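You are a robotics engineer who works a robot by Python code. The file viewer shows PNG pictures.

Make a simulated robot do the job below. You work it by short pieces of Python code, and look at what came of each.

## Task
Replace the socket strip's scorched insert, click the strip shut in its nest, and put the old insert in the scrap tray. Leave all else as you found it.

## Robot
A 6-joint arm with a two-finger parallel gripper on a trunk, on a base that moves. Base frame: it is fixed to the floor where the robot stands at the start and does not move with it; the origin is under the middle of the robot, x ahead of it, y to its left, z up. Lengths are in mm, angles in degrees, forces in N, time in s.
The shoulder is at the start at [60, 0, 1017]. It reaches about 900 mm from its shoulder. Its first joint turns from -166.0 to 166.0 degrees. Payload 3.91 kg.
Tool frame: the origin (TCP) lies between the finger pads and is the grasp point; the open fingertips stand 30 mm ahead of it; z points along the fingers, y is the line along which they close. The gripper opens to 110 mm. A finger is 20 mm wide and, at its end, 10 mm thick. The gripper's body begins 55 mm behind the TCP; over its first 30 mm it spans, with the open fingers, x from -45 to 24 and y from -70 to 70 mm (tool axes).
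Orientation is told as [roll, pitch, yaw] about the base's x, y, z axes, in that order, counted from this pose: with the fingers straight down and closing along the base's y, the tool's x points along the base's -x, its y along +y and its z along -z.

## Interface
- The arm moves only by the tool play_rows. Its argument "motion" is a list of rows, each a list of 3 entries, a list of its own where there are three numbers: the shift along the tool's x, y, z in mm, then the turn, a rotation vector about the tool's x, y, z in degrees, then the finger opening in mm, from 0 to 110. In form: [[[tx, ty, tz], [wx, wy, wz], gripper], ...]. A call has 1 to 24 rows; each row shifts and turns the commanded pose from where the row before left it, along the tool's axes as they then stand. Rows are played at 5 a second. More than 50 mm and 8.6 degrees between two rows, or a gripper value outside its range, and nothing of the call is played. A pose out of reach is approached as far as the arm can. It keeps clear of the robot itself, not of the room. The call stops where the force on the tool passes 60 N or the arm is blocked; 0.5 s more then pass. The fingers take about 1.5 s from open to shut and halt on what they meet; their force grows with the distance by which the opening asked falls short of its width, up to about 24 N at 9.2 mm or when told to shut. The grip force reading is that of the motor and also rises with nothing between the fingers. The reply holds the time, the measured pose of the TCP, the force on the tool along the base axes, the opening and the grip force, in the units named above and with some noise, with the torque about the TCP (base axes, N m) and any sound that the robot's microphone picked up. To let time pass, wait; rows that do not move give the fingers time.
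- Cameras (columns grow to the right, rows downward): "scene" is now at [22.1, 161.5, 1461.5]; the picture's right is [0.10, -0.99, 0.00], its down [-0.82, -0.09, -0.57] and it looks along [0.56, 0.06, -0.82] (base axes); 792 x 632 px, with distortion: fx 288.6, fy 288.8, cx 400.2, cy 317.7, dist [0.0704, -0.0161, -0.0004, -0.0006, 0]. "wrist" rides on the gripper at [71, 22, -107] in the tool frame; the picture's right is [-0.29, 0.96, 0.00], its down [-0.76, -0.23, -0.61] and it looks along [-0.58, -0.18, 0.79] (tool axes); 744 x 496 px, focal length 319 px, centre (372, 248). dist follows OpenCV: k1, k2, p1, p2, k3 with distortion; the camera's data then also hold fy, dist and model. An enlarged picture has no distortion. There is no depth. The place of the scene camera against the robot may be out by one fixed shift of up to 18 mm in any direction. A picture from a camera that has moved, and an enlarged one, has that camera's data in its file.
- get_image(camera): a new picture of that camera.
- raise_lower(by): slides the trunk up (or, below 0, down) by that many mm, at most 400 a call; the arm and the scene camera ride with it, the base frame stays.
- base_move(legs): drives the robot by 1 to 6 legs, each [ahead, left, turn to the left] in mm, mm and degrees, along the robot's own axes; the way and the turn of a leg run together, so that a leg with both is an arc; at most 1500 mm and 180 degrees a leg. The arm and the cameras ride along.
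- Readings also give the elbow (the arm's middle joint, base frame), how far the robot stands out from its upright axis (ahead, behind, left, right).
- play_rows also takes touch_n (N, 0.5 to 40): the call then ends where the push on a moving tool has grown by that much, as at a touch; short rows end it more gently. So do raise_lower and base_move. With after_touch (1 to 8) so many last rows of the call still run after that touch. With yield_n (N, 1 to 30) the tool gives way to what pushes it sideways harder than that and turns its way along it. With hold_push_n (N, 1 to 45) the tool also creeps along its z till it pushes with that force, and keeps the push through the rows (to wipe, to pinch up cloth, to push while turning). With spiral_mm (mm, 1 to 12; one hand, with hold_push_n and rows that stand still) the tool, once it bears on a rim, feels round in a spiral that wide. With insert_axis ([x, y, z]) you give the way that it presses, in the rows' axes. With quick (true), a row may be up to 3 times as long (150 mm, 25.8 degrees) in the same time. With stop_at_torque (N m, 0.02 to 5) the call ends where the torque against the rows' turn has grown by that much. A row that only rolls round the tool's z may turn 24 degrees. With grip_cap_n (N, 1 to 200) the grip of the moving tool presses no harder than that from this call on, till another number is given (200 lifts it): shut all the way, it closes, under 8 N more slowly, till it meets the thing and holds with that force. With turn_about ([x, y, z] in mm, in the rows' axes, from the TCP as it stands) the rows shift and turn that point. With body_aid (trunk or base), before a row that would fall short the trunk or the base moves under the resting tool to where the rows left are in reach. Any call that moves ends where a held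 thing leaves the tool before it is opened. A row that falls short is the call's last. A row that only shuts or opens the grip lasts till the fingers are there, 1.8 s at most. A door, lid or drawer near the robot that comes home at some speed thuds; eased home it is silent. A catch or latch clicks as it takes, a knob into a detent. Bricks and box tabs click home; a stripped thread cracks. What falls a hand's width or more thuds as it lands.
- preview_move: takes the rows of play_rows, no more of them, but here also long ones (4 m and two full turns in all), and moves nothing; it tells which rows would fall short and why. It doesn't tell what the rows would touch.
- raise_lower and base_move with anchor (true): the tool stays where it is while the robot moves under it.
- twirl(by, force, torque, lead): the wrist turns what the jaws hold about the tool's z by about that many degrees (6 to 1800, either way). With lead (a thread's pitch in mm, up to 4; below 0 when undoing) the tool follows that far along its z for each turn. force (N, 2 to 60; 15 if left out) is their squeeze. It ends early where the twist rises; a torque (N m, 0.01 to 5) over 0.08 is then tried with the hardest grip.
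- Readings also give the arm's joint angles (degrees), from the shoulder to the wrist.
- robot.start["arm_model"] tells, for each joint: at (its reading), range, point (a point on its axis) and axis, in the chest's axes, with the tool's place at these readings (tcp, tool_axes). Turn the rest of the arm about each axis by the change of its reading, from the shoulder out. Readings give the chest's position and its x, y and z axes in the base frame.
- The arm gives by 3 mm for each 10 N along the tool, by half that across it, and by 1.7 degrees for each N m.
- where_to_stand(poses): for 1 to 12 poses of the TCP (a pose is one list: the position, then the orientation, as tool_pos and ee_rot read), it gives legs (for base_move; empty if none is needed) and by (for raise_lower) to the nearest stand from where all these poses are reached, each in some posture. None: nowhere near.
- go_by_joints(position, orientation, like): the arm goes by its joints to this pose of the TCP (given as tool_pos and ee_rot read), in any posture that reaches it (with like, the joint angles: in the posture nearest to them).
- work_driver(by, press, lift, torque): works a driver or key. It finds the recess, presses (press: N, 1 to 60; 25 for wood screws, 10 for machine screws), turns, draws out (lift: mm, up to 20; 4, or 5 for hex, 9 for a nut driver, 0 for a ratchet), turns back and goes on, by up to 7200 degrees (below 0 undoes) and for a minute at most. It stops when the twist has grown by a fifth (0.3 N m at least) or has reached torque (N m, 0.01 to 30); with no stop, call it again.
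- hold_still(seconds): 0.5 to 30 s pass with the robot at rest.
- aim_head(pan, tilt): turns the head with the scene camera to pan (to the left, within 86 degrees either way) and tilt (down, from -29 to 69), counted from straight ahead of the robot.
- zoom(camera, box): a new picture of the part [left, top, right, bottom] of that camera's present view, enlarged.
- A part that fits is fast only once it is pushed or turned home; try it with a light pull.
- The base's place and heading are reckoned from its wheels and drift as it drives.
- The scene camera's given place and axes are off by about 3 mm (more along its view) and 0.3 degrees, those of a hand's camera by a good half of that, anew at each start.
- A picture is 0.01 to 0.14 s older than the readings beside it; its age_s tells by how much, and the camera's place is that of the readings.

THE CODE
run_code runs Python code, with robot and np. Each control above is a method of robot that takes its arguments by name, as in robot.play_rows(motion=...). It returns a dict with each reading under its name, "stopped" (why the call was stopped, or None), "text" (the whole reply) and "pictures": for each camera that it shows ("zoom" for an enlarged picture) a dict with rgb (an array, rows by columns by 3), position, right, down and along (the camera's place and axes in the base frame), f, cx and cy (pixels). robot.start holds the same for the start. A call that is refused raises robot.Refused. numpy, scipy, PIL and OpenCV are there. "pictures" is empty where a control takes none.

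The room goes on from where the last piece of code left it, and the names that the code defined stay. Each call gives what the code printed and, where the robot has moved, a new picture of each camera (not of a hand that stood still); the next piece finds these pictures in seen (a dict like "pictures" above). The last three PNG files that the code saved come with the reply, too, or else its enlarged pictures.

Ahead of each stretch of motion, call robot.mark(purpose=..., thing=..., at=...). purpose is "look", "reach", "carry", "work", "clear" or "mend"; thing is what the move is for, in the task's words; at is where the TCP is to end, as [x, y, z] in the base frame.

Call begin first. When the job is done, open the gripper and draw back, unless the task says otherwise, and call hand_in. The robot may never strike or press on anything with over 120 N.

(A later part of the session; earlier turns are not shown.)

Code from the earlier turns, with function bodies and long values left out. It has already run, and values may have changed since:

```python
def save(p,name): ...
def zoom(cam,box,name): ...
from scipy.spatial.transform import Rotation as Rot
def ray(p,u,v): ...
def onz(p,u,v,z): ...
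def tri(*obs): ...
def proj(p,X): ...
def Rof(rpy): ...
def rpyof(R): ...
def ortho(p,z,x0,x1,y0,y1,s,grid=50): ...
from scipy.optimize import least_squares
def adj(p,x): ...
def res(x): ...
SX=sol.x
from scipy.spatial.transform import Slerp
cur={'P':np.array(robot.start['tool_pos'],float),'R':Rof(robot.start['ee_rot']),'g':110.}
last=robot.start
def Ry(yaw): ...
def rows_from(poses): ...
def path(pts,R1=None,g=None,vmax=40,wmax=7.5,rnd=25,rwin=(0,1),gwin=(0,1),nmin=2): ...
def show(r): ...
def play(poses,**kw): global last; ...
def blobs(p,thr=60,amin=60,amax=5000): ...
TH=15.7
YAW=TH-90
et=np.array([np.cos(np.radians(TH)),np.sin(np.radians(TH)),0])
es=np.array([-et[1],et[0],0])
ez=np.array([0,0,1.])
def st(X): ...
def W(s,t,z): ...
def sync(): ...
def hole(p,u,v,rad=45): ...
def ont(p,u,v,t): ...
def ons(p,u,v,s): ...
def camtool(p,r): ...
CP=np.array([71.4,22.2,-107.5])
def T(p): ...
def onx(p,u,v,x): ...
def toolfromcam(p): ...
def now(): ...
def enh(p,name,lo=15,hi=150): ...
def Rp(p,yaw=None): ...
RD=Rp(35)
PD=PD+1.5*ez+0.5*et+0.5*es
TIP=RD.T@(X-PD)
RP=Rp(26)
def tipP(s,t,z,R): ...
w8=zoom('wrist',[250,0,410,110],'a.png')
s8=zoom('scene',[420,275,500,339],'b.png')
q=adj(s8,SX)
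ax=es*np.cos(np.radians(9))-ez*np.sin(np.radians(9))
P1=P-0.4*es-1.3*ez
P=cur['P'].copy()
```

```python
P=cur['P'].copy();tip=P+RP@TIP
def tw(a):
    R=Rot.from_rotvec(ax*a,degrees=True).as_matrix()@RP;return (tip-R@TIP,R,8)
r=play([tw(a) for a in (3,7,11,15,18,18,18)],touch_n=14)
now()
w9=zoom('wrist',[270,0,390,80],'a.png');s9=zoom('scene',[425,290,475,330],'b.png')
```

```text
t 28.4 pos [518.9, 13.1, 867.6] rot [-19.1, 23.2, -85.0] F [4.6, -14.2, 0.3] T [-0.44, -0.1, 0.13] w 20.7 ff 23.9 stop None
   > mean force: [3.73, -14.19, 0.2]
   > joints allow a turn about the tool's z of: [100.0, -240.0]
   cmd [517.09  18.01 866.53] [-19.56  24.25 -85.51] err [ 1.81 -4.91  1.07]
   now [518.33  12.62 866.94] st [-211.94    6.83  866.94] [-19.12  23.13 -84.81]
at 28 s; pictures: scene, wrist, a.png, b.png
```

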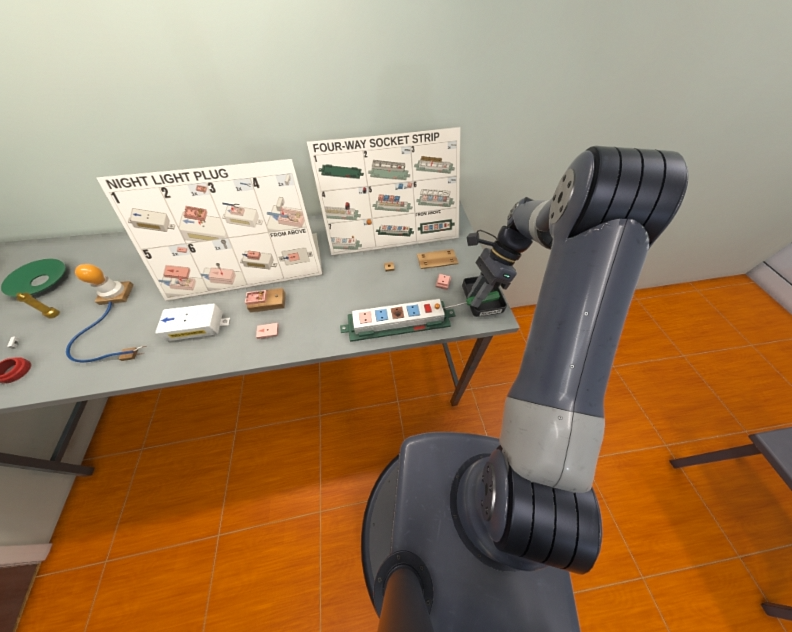

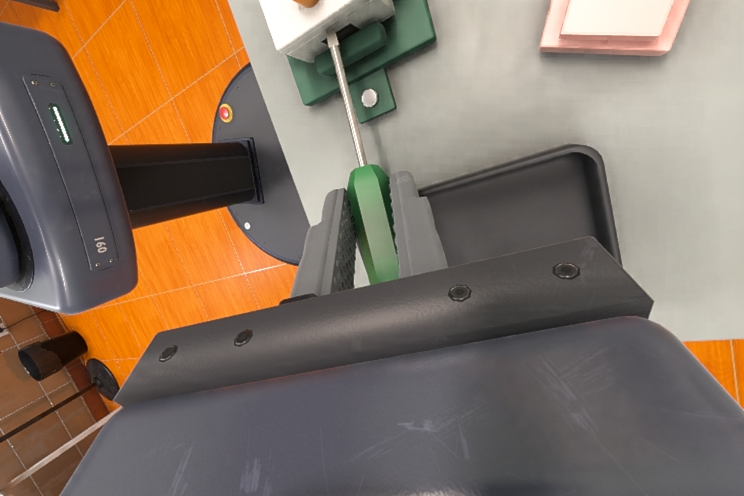

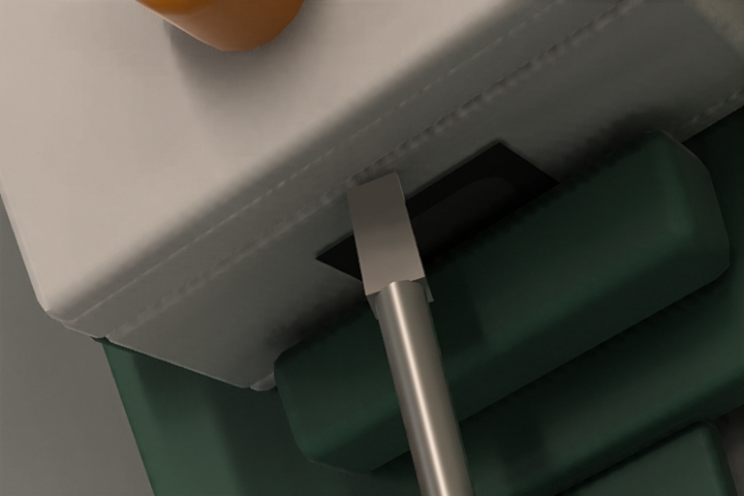

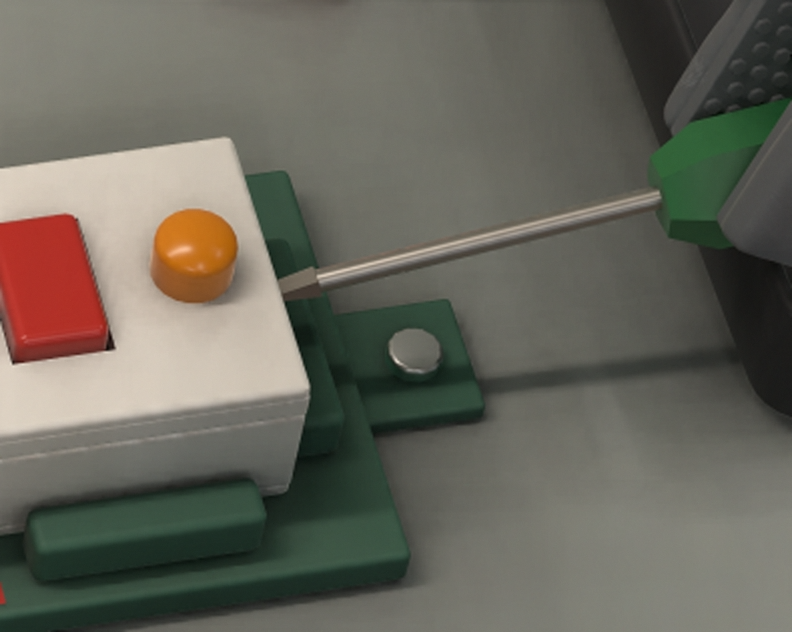

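```python
RQ=Rp(16)
tipA=tip-9*es;tipB=tipA-11.3*ez+0.5*et
sl=Slerp([0,1],Rot.from_matrix([cur['R'],RQ]))
ps=[]
for tp,f in [(tip-4*es,0.0),(tipA,0.1),(tipA-es-2*ez,0.35),(tipA-es-5*ez,0.6),(tipA-es-8*ez,0.85),(tipB,1),(tipB,1)]:
    R=sl(f).as_matrix();ps.append((tp-R@TIP,R,8))
r=play(ps,touch_n=25)
if not r['stopped']:
    P=cur['P'].copy()
    r=play([(P+k*es,RQ,8) for k in (1,2,3,4,5,6,7,8,9,9,9)],touch_n=16)
now()
w9=zoom('wrist',[270,0,390,80],'a.png');s9=zoom('scene',[425,290,475,330],'b.png')
```

```text
t 30.1 pos [511.9, 14.9, 870.8] rot [0.0, 15.8, -74.5] F [-0.6, 0.1, 0.0] T [0.0, 0.0, 0.04] w 20.7 ff 23.6 stop None
   > joints allow a turn about the tool's z of: [110.0, -230.0]
   cmd [510.84  15.51 872.12] [ -0.   16.  -74.3] err [ 1.06 -0.61 -1.32]
t 32.5 pos [512.1, 19.7, 872.0] rot [0.1, 14.8, -73.9] F [3.1, -13.8, 1.1] T [-0.53, -0.12, 0.07] w 20.7 ff 24.0 stop None
   > mean force: [3.66, -13.52, 1.49]
   > joints allow a turn about the tool's z of: [110.0, -230.0]
   cmd [508.41  24.18 872.12] [  0.   16.  -74.3] err [ 3.69 -4.48 -0.12]
   now [510.16  17.11 872.63] st [-205.4     0.19  872.63] [  0.23  14.69 -73.91]
at 33 s; pictures: scene, wrist, a.png, b.png
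```

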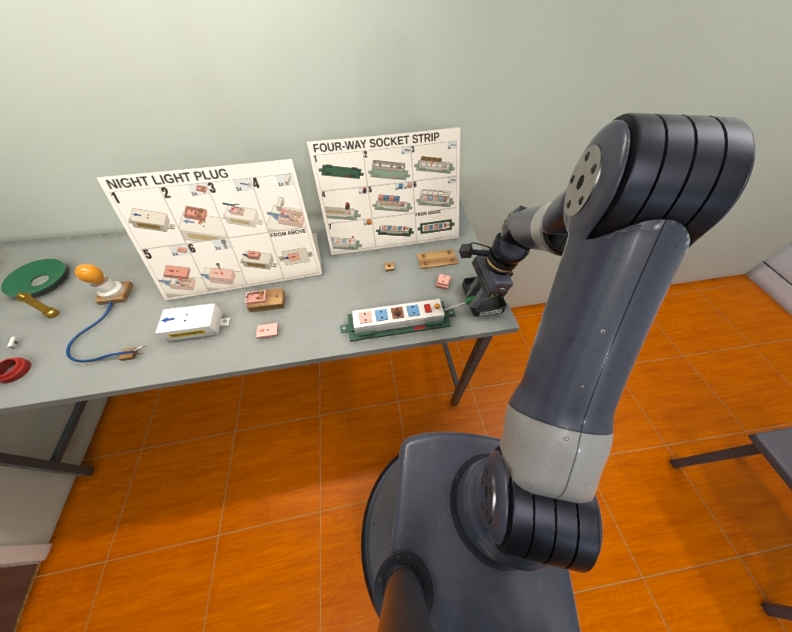

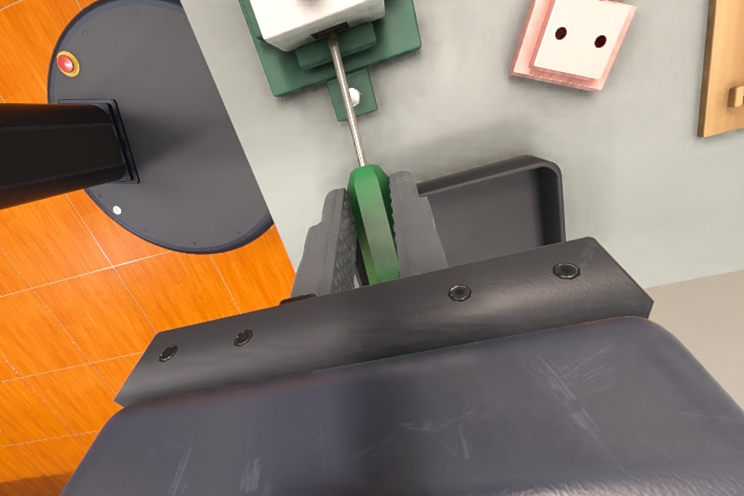

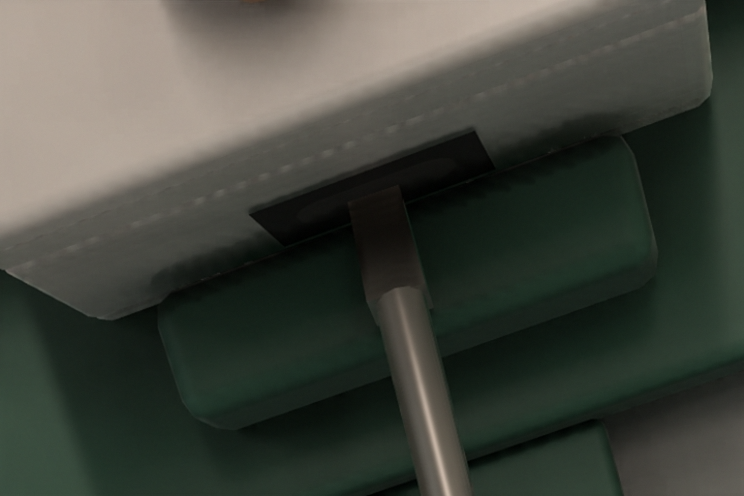

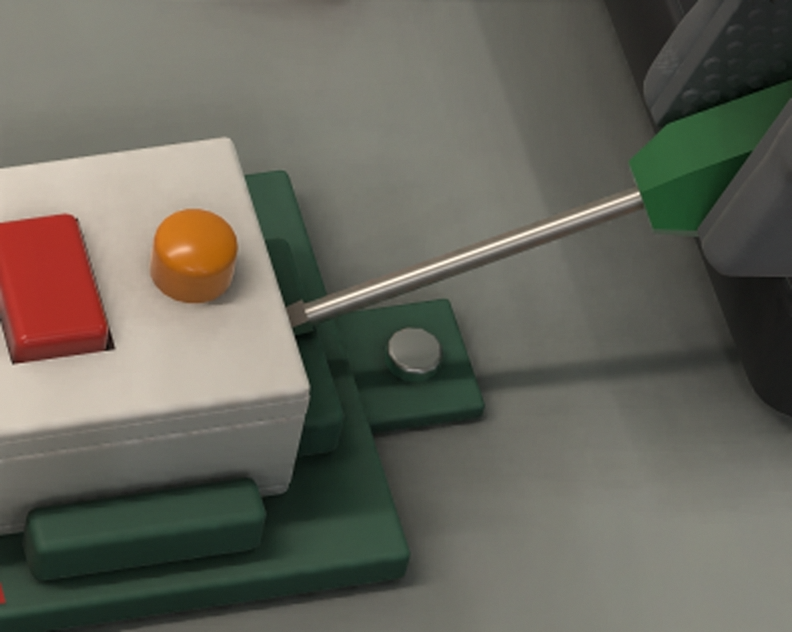

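```python
q=adj(s9,SX);A=ont(q,306,313,1.5);B=ont(q,639,196,1.5);print(A,B,np.degrees(np.arctan2(B[2]-A[2],A[0]-B[0])))
robot.mark(purpose='carry',thing='screwdriver',at=list(PD))
P=cur['P'].copy();RB=Rp(32)
ps=path([P-14*es+2*ez,P-14*es+40*ez,W(-150,70,905),W(-70,100,890)],RB,8,vmax=32,rnd=30,rwin=(0.2,0.9))
r=play(ps);now()
wb=zoom('wrist',[60,0,330,330],'a.png');sb=zoom('scene',[370,230,470,310],'b.png')
```

```text
[-126.68    1.5   819.95] [-181.37    1.5   841.11] 21.141430887889143
t 34.9 pos [569.0, 175.9, 888.2] rot [0.2, 31.6, -73.9] F [-0.3, -0.6, 0.1] T [-0.02, -0.02, 0.03] w 20.7 ff 24.4 stop None
   > joints allow a turn about the tool's z of: [100.0, -230.0]
   cmd [569.61 174.47 890.  ] [  0.   32.  -74.3] err [-0.61  1.43 -1.8 ]
   now [568.27 176.53 886.06] st [-67.65  99.27 886.06] [  0.18  31.67 -73.96]
at 35 s; pictures: scene, wrist, a.png, b.png
```

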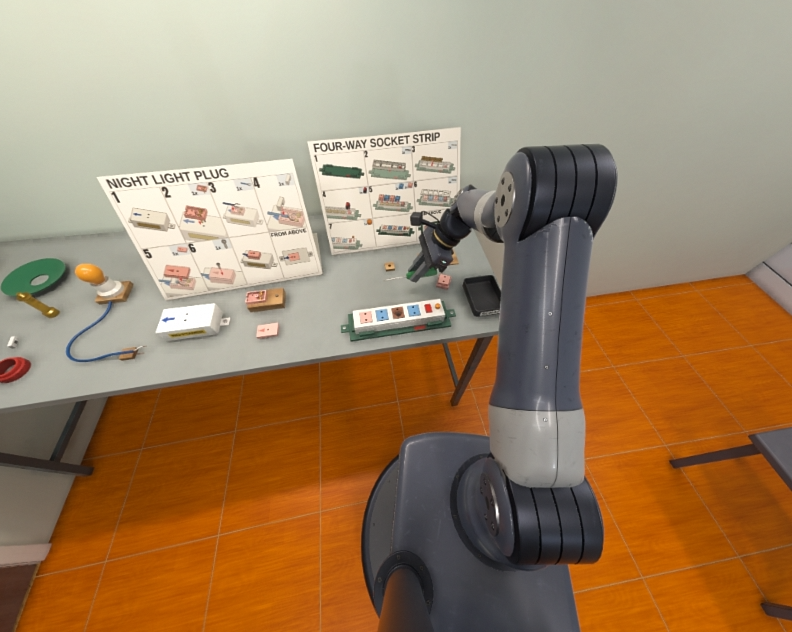

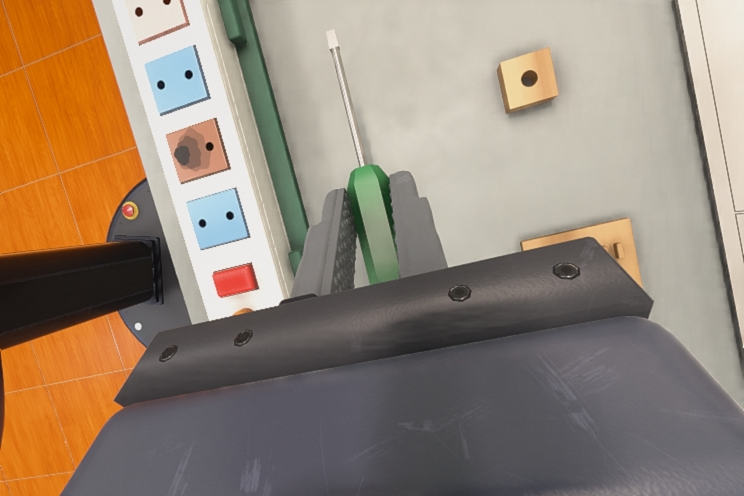

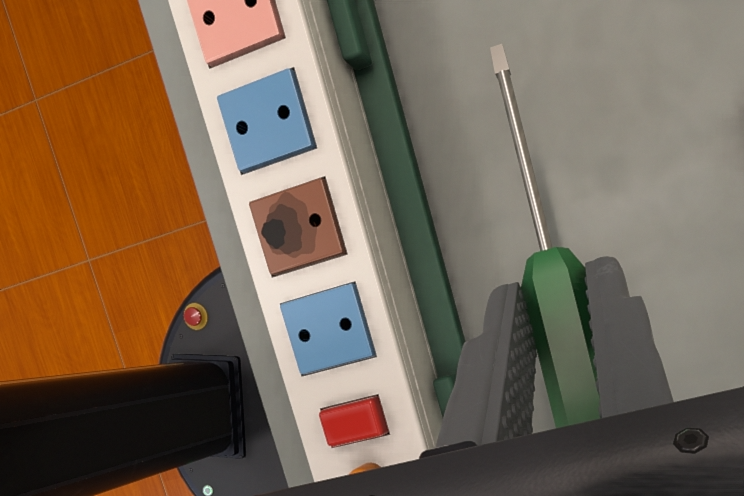

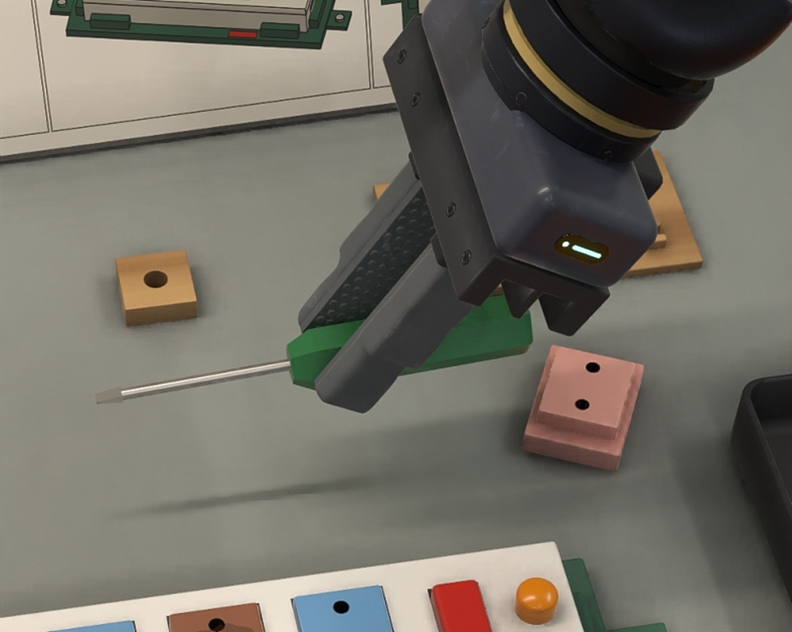

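```python
PE=PD+1.5*es+1.5*ez+1.0*et
r=play(path([PE+40*ez-10*es,PE+6*ez],RD,8,vmax=34,rnd=30,rwin=(0,0.7)))
r=play([(PE+k*ez,RD,8) for k in (4,2.5,1.5,0.7,0,0)],touch_n=3)
cur['R']=RD;P=cur['P'].copy()
robot.mark(purpose='clear',thing='screwdriver',at=list(P+40*ez))
r=play([(P,RD,42)])
def Rr(phi): return Ry(TH)@Rot.from_rotvec([phi,0,0],degrees=True).as_matrix()
RA=Rr(10.5)
def Apos(X,R,g): return X-R@np.array([0,-g/2,30])
tgt=Apos(W(77,0,852),RA,42)
robot.mark(purpose='reach',thing="socket strip's cover",at=list(tgt-13*ez))
ps=path([P+60*ez,tgt+25*ez,tgt],RA,42,vmax=30,rnd=35,rwin=(0.12,0.92))
print(len(ps),robot.preview_move(motion=rows_from(ps))['text'])
r=play(ps);now()
wa=zoom('wrist',[260,110,500,290],'a.png');sa=zoom('scene',[325,270,415,345],'b.png')
```

```text
t 36.6 pos [544.9, 311.8, 837.3] rot [-0.2, 35.0, -74.3] F [0.0, 0.0, -0.1] T [0.0, -0.02, 0.01] w 20.7 ff 24.0 stop None
   > joints allow a turn about the tool's z of: [100.0, -240.0]
   cmd [545.44 310.35 838.39] [  0.   35.  -74.3] err [-0.54  1.45 -1.09]
t 37.9 pos [545.9, 312.3, 831.7] rot [-0.1, 35.1, -74.1] F [1.1, 0.4, 1.5] T [0.08, 0.0, -0.02] w 20.7 ff 24.4 stop None
   > joints allow a turn about the tool's z of: [100.0, -240.0]
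   cmd [545.44 310.35 832.39] [  0.   35.  -74.3] err [ 0.46  1.95 -0.69]
t 38.7 pos [546.3, 310.8, 830.7] rot [-0.2, 35.0, -74.2] F [-0.3, -0.1, 0.3] T [-0.03, -0.03, 0.0] w 41.7 ff 0.0 stop None
   > mean force: [-0.19, 0.24, 0.67]
   > joints allow a turn about the tool's z of: [100.0, -240.0]
   cmd [545.44 310.35 832.39] [  0.   35.  -74.3] err [ 0.86  0.45 -1.69]
23 every row is in reach
t 43.6 pos [426.6, 315.8, 875.5] rot [-10.8, -0.1, 15.7] F [0.2, -0.3, -0.6] T [0.01, 0.01, 0.0] w 41.7 ff 0.1 stop None
   > joints allow a turn about the tool's z of: [130.0, -200.0]
   cmd [426.5  314.07 877.67] [-10.5   0.   15.7] err [ 0.1   1.73 -2.17]
   now [426.12 313.19 875.12] st [102.37  -0.6  875.12] [-10.83  -0.03  15.9 ]
at 44 s; pictures: scene, wrist, a.png, b.png
```

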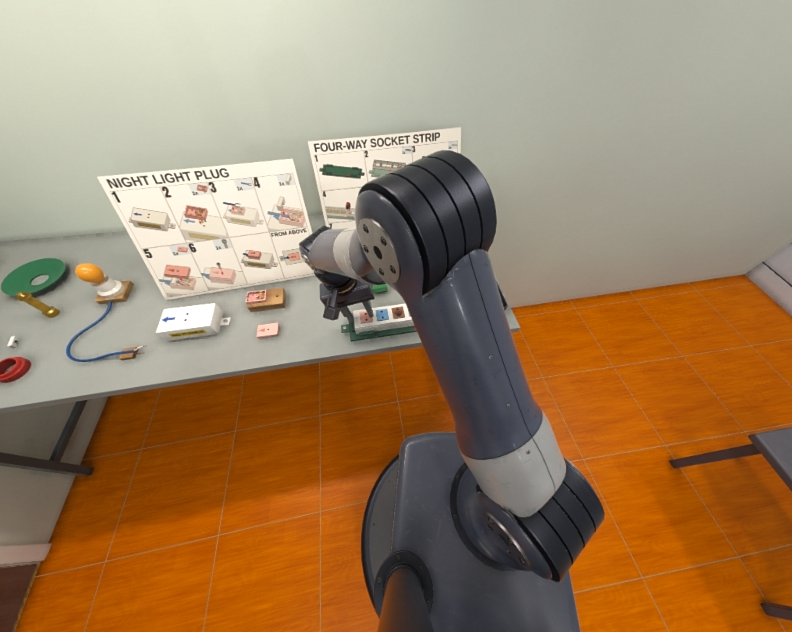

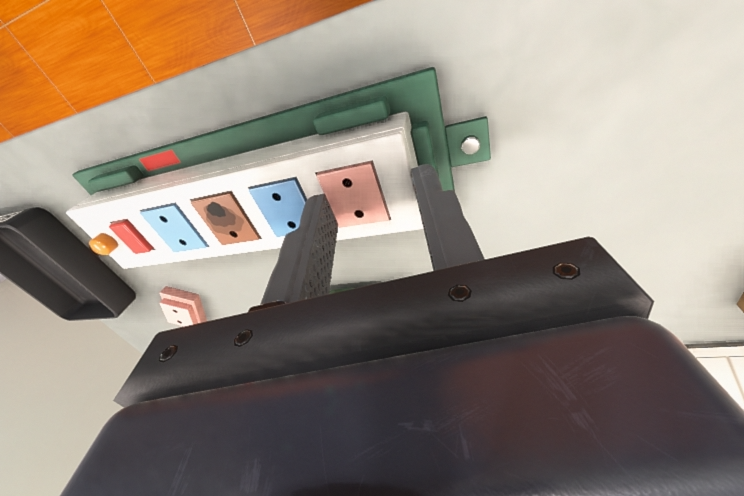

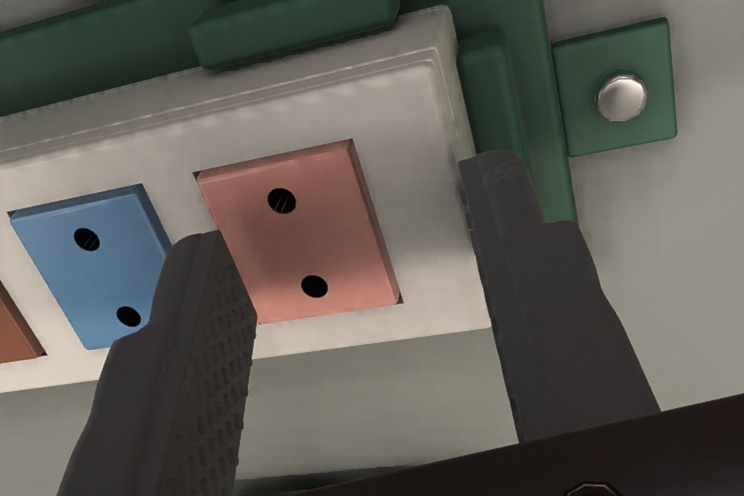

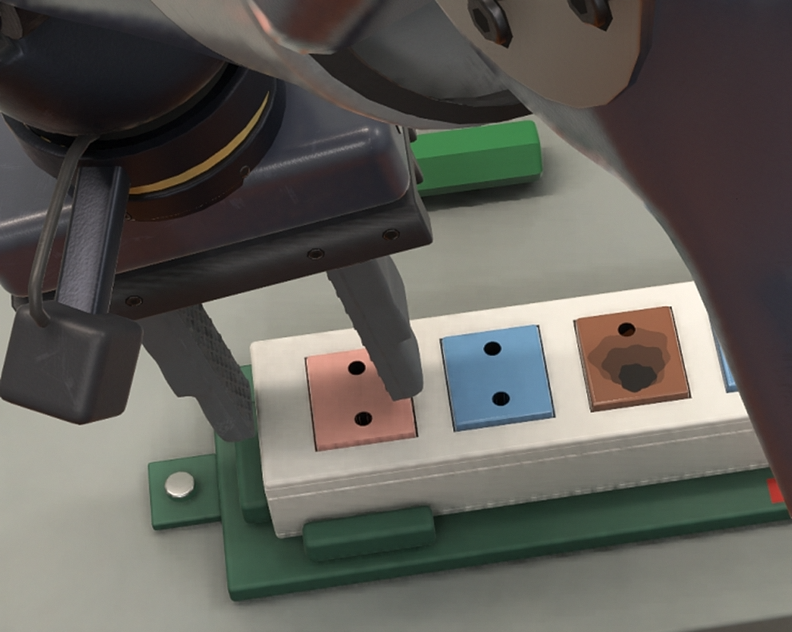

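```python
CPc=CP+np.array([0.3,-0.7,0]);ZH=838.3
def pnp(obs,rot_sigma=0.25):
    # obs: (picture,u,v,X); returns tool pose in the strip's own frame
    def res(x):
        return np.r_[np.concatenate([(proj(adj(p,x),X)-[u,v])*1000/p['f'] for p,u,v,X in obs])/0.4,x[3:]/rot_sigma]
    s=least_squares(res,np.zeros(6));q=adj(obs[0][0],s.x);P,R=toolfromcam(q);P=q['position']-R@CPc
    print('   pnp',s.x,'rms',np.sqrt(np.mean(s.fun[:-3]**2))*0.4,'TCP st',st(P),rpyof(R));return P,R,s.x
wa2=zoom('wrist',[130,180,250,260],'b.png')
obs=[(wa,*hole(wa,282,201,26),W(84,-9.5,ZH)),(wa,*hole(wa,314,286,24),W(84,9.5,ZH)),(wa,*hole(wa,87,239,24),W(42,-9.5,ZH)),(wa,128.7,316.3,W(42,9.5,ZH))]
for t in(-9.5,9.5): obs.append((wa2,*hole(wa2,*proj(wa2,W(-42,t,ZH)),36),W(-42,t,ZH)))
P,R,x=pnp(obs)
print('A',st(P+R@[0,-21,30]),'B',st(P+R@[0,21,30]))
q=adj(wa,x);print('cover end',st(onz(q,436,66,835.5)),st(onz(q,490,327,835.5)))
print('cmd-true',st(cur['P'])-st(P))
```

```text
pnp [-2.09 -1.92  0.24  0.31 -0.1  -0.02] rms 0.3907655083839774 TCP st [102.23  -2.53 875.25] [-10.56  -0.21  15.88]
A [ 76.09  -2.35 849.61] B [117.37  -2.45 841.92]
cover end [116.56 -26.11 835.5 ] [114.95  26.76 835.5 ]
cmd-true [0.89 2.53 2.42]
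at 44 s; pictures: b.png
```

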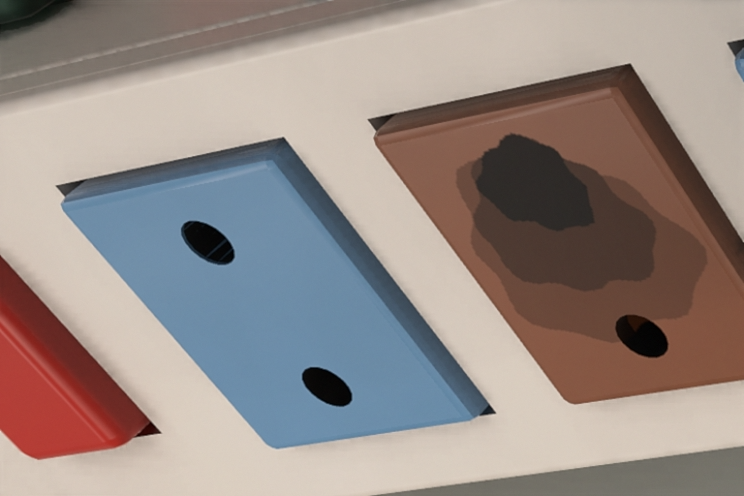

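```python
P=cur['P']+1.3*es+2.3*et
robot.mark(purpose='work',thing="socket strip's cover",at=list(P-12*ez))
r=play([(P-k*ez,RA,42) for k in (2,5,8,10.5,12,13.5,15,16.5,18,19.5,19.5,19.5)],touch_n=40)
now()
wa=zoom('wrist',[280,110,480,260],'a.png');sa=zoom('scene',[335,295,385,340],'b.png')
```

```text
t 46.2 pos [428.1, 317.1, 866.7] rot [-11.6, -0.2, 15.8] F [-2.8, -1.3, 22.5] T [-0.6, -0.11, -0.06] w 42.8 ff 3.0 stop None
   > mean force: [-3.45, -1.92, 22.47]
   > joints allow a turn about the tool's z of: [130.0, -200.0]
   cmd [428.36 315.94 858.17] [-10.5   0.   15.7] err [-0.26  1.16  8.53]
   now [427.91 315.66 867.22] st [104.27   1.79 867.22] [-11.76  -0.27  15.72]
at 46 s; pictures: scene, wrist, a.png, b.png
```

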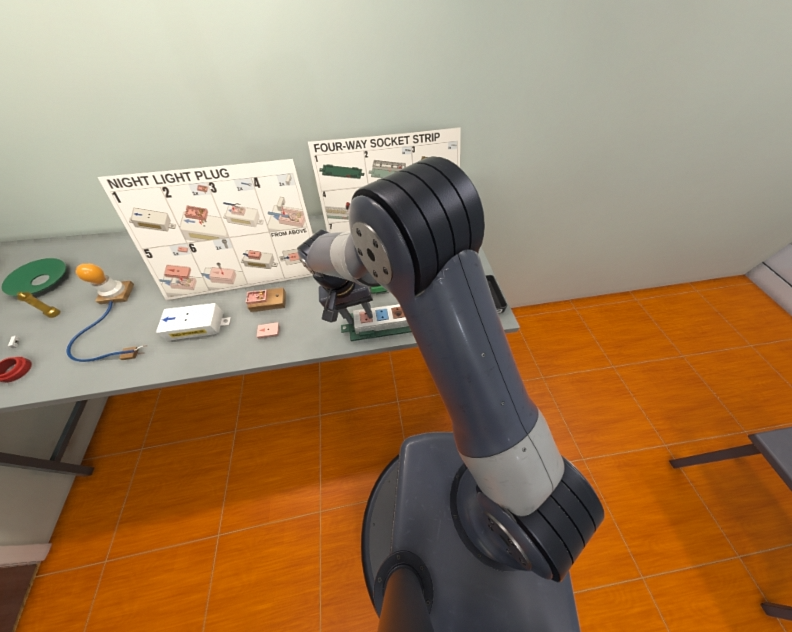

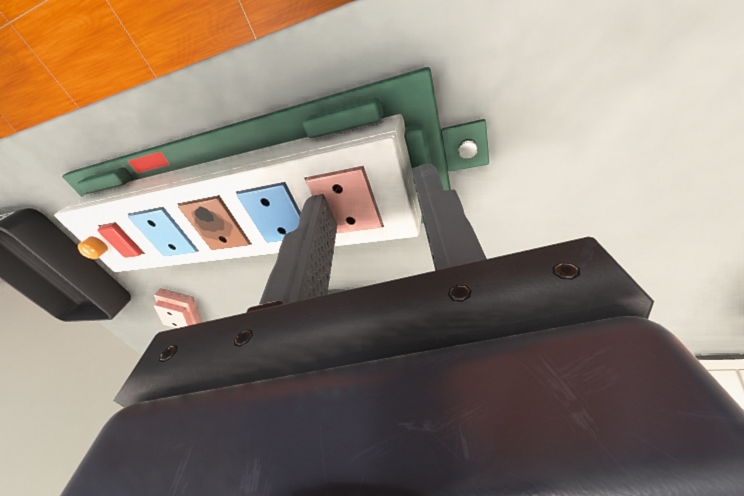

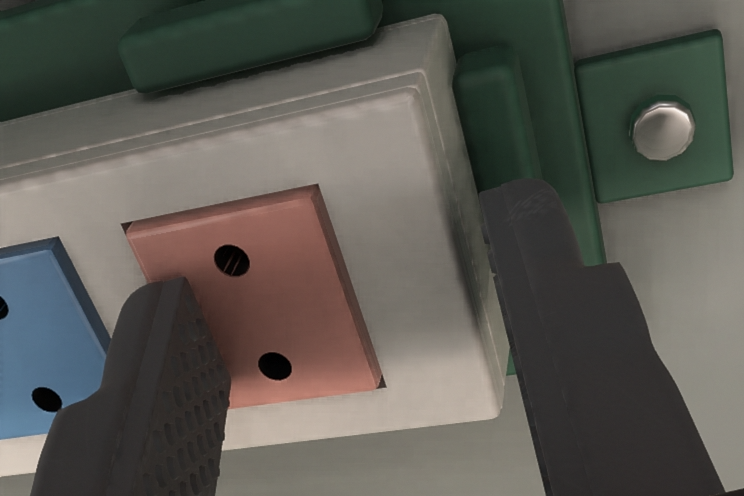

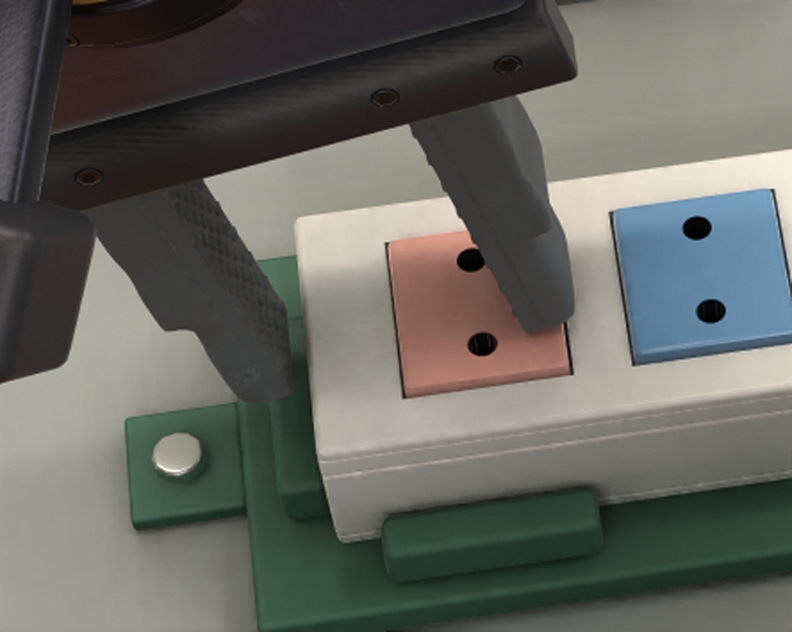

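```python
wa2=zoom('wrist',[120,180,240,260],'b.png')
obs=[(wa,*hole(wa,232,260,32),W(84,-9.5,ZH)),(wa,*hole(wa,275,366,30),W(84,9.5,ZH)),(wa,47,399.5,W(42,9.5,ZH))]
P_,R_,x=pnp(obs)
for t in(-9.5,9.5): obs.append((wa2,*hole(wa2,*proj(adj(wa2,x),W(-42,t,ZH)),36),W(-42,t,ZH)))
P_,R_,x=pnp(obs)
print('A',st(P_+R_@[0,-21.3,30]),'B',st(P_+R_@[0,21.3,30]))
print(last['chest position'],last['chest axes'])
a=zoom('wrist',[290,180,370,240],'a.png');enh(a,'a.png',10,190)
c=zoom('scene',[355,308,380,328],'c.png')
```

```text
pnp [-2.41 -1.12 -0.46  0.25  0.06 -0.06] rms 0.202929312383181 TCP st [104.9   -0.55 866.44] [-11.5   -0.28  15.66]
   pnp [-2.47 -1.23 -0.47  0.28  0.04 -0.04] rms 0.15643054401958267 TCP st [104.88  -0.58 866.44] [-11.48  -0.31  15.68]
A [ 78.04  -0.45 841.28] B [119.79  -0.39 832.8 ]
[-1.4, -0.2, 1017.4] [[1.0, 0.0, 0.0005], [0.0, 1.0, -0.0006], [-0.0005, 0.0006, 1.0]]
at 46 s; pictures: b.png, a.png, c.png
```

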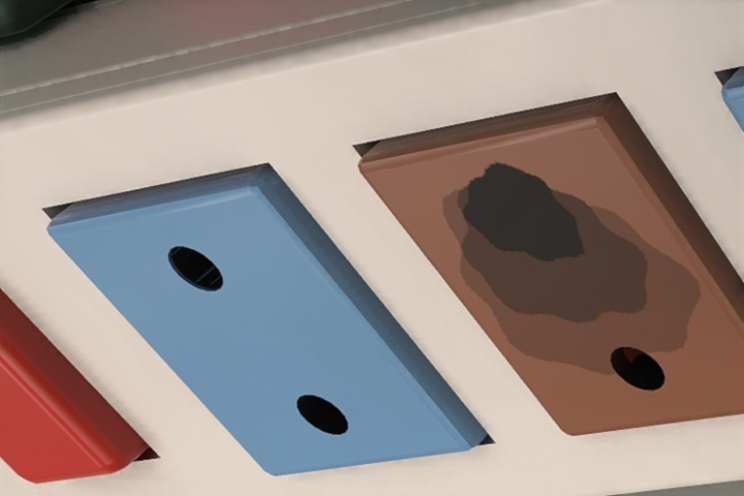

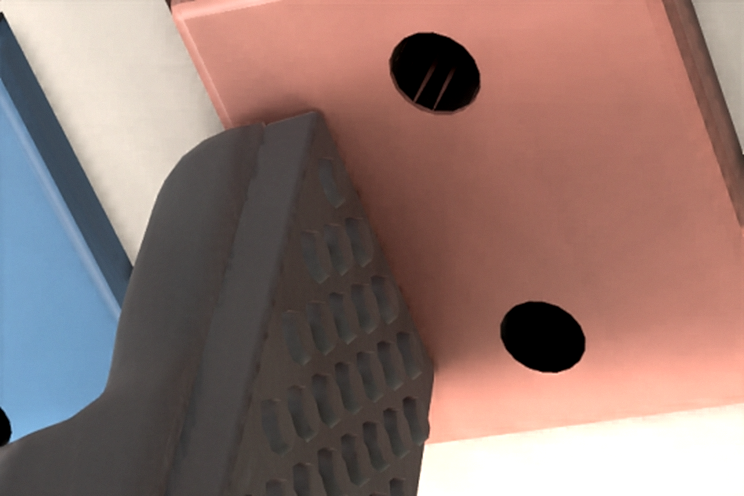

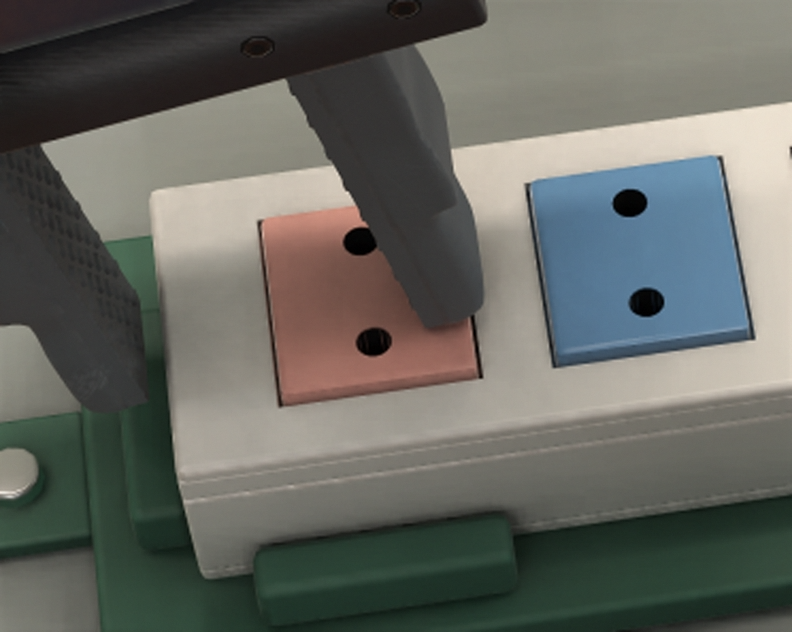

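```python
def regscene(p,obs):
    q=adj(p,SX)
    def res(x): return np.r_[np.concatenate([(proj(adj(q,np.r_[x,0,0,0]),X)-[u,v]) for u,v,X in obs]),x/3]
    s=least_squares(res,np.zeros(3));print('   scene',s.x,s.fun[:-3]);return adj(q,np.r_[s.x,0,0,0])
qs=regscene(c,[(*hole(c,374,341,30),W(84,-9.5,ZH)),(*hole(c,646,302,30),W(42,-9.5,ZH)),(*hole(c,629,202,30),W(42,9.5,ZH))])
for n,w,s in [('A',(adj(a,x),320,110),(427,326)),('B',(adj(wa,x),478,194),(147,402)),('corner',(adj(wa,x),414,90),(177,478)),('seam',(adj(wa,x),427,68),(182,502)),('win',(adj(wa,x),319,184),(279,406)),('foot',(adj(wa,x),442,14),(204,579))]:
    X,e=tri(w,(qs,*s));print(n,st(X),e,R_.T@(X-P_))
```

```text
scene [-0.95 -1.24 -0.32] [-0.5  -1.26 -0.09  0.83  0.61  0.47]
A [ 75.68  -7.98 837.67] [0.14, 0.14] [  7.55 -22.9   33.97]
B [119.52  -8.21 828.56] [0.36, 0.36] [ 7.84 21.87 34.17]
corner [115.66 -26.49 834.02] [0.21, 0.21] [26.09 16.98 29.49]
seam [116.04 -25.99 826.04] [0.07, 0.07] [25.64 18.94 37.24]
win [ 99.41 -16.85 834.96] [0.03, 0.03] [16.44  0.88 31.86]
foot [115.39 -25.99 803.38] [0.1, 0.1] [25.76 22.81 59.57]
at 46 s; pictures: none, as the robot has not moved
```

```python
CPc=CP+np.array([2.0,-0.2,-4.0])
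P=cur['P']-1.2*es-2*ez
r=play([(P,RA,38),(P,RA,33),(P,RA,33),(P,RA,33)])
Aw=P+RA@np.array([0,-20,30])
def rl(phi,g=33,dz=0): R=Rr(phi);return (Apos(Aw,R,40)+dz*ez,R,g)
r=play([rl(p) for p in (9.8,9,8.2,7.4,6.6,6,6,6)])
now()
wa=zoom('wrist',[280,110,480,260],'a.png');sa=zoom('scene',[335,295,385,340],'b.png')
```

```text
t 51.9 pos [428.6, 316.1, 867.5] rot [-11.8, -0.5, 15.9] F [-2.0, -1.3, 28.2] T [-0.66, -0.09, -0.01] w 38.4 ff 13.8 stop None
   > mean force: [-0.65, -2.13, 28.54]
   > joints allow a turn about the tool's z of: [130.0, -200.0]
   > heard: pop
   cmd [428.68 314.79 856.17] [-10.5   0.   15.7] err [-0.08  1.31 11.33]
t 53.6 pos [429.9, 314.6, 868.4] rot [-7.5, -0.2, 15.9] F [-1.1, -1.3, 25.9] T [-0.74, -0.09, 0.0] w 38.4 ff 13.4 stop None
   > mean force: [-1.3, -1.18, 26.21]
   > joints allow a turn about the tool's z of: [140.0, -200.0]
   cmd [429.25 312.76 858.06] [-6.   0.  15.7] err [ 0.65  1.84 10.34]
   now [428.65 312.65 868.91] st [101.17   1.69 868.91] [-7.5  -0.23 15.93]
at 54 s; pictures: scene, wrist, a.png, b.png
```

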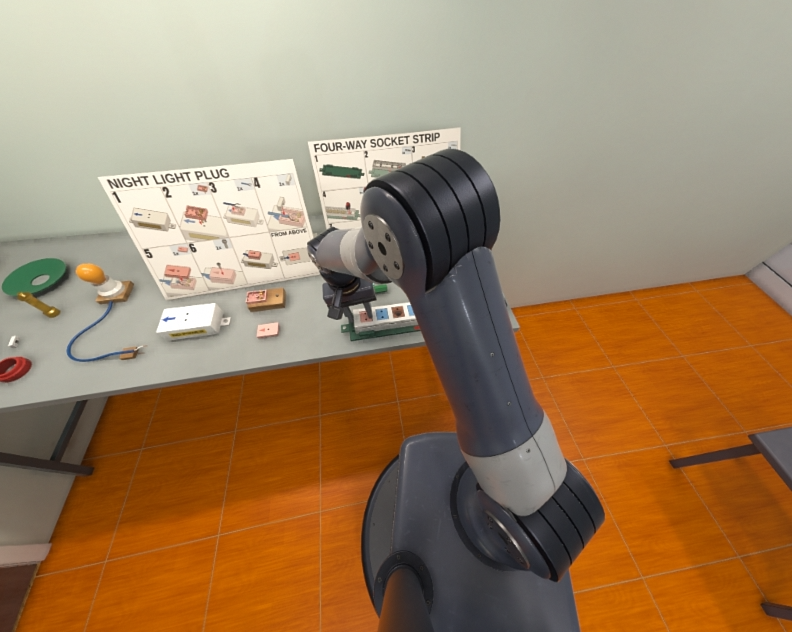

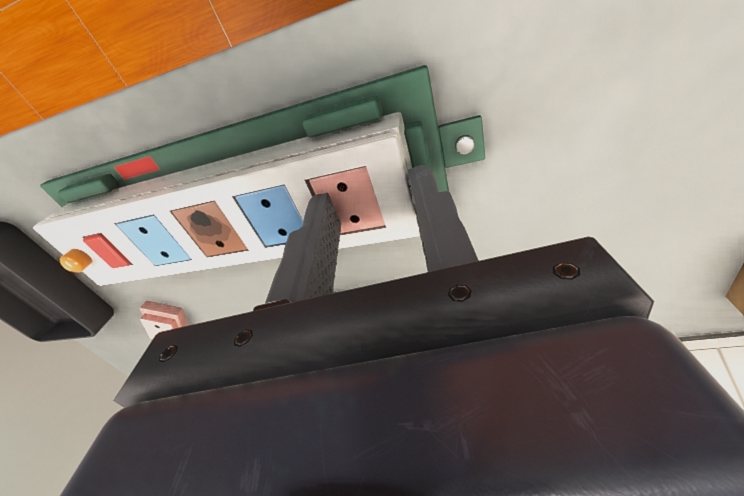

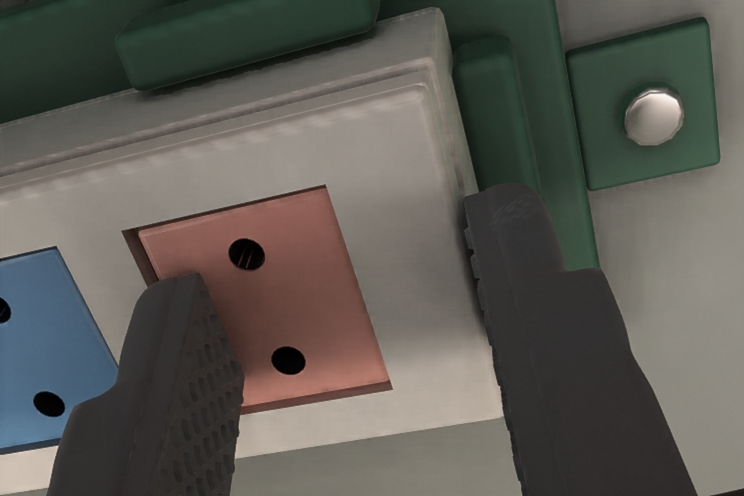

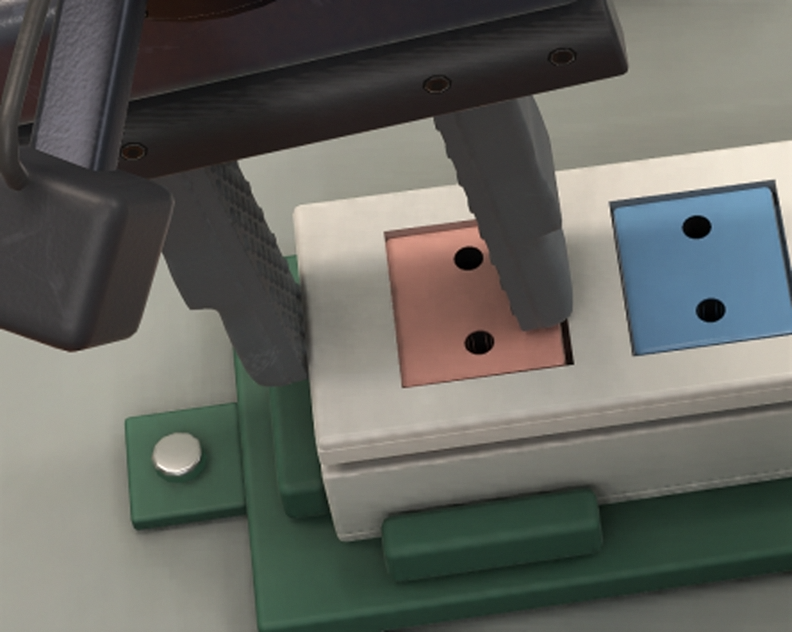

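```python
wa=zoom('wrist',[20,130,260,310],'a.png');sa=zoom('scene',[350,295,420,345],'b.png')
```

```text
at 54 s; pictures: a.png, b.png
```

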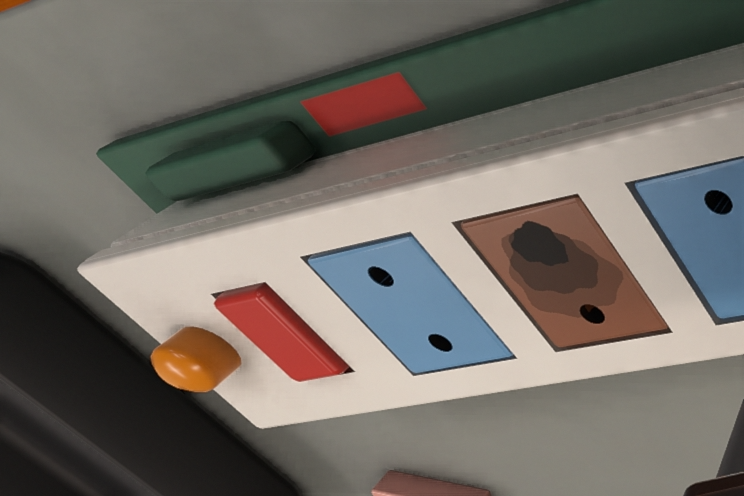

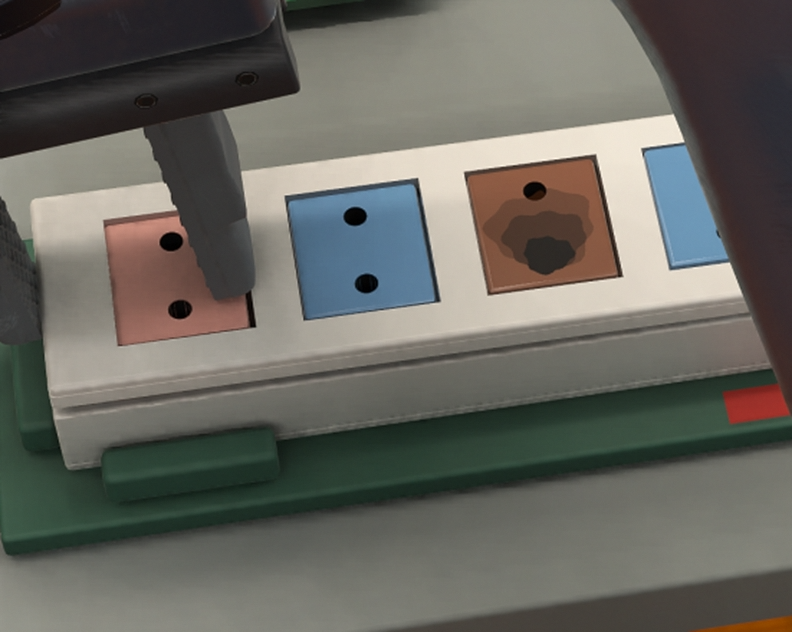

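```python
P=cur['P'].copy();R=cur['R'].copy()
robot.mark(purpose='clear',thing="socket strip's cover",at=list(P+30*ez))
r=play([(P+2*ez,R,39),(P+6*ez+0.5*es,R,39),(P+9*ez+1.7*es,R,43),(P+12*ez+2.3*es,R,43),(P+18*ez+2.5*es,R,43),(P+28*ez+2.5*es,R,43)])
tgt=W(-4,1,880)
robot.mark(purpose='reach',thing="socket strip's cover",at=list(W(-4,1,868)))
r=play(path([cur['P']+22*ez-10*es,W(-4,1,905),tgt],Ry(YAW),66,vmax=30,rnd=25,rwin=(0.05,0.85),gwin=(0.1,0.6)));now()
wa=zoom('wrist',[260,20,440,140],'a.png');wa2=zoom('wrist',[310,180,460,280],'c.png');sa=zoom('scene',[340,270,460,360],'b.png')
```

```text
t 55.2 pos [428.7, 314.6, 883.7] rot [-6.3, -0.3, 15.9] F [0.9, 0.0, -0.1] T [-0.01, 0.03, -0.01] w 42.8 ff 0.1 stop None
   > joints allow a turn about the tool's z of: [140.0, -200.0]
   cmd [428.58 315.17 886.06] [-6.   0.  15.7] err [ 0.12 -0.57 -2.36]
t 59.9 pos [457.7, 212.8, 878.0] rot [-0.2, -0.1, -74.0] F [0.5, 0.6, 0.3] T [0.01, 0.03, -0.04] w 66.2 ff 0.0 stop None
   > joints allow a turn about the tool's z of: [70.0, -270.0]
   cmd [456.45 211.22 880.  ] [  0.    0.  -74.3] err [ 1.25  1.58 -2.  ]
   now [455.88 211.63 879.87] st [ -3.45   0.57 879.87] [ -0.24  -0.22 -74.02]
at 60 s; pictures: scene, wrist, a.png, c.png, b.png
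```

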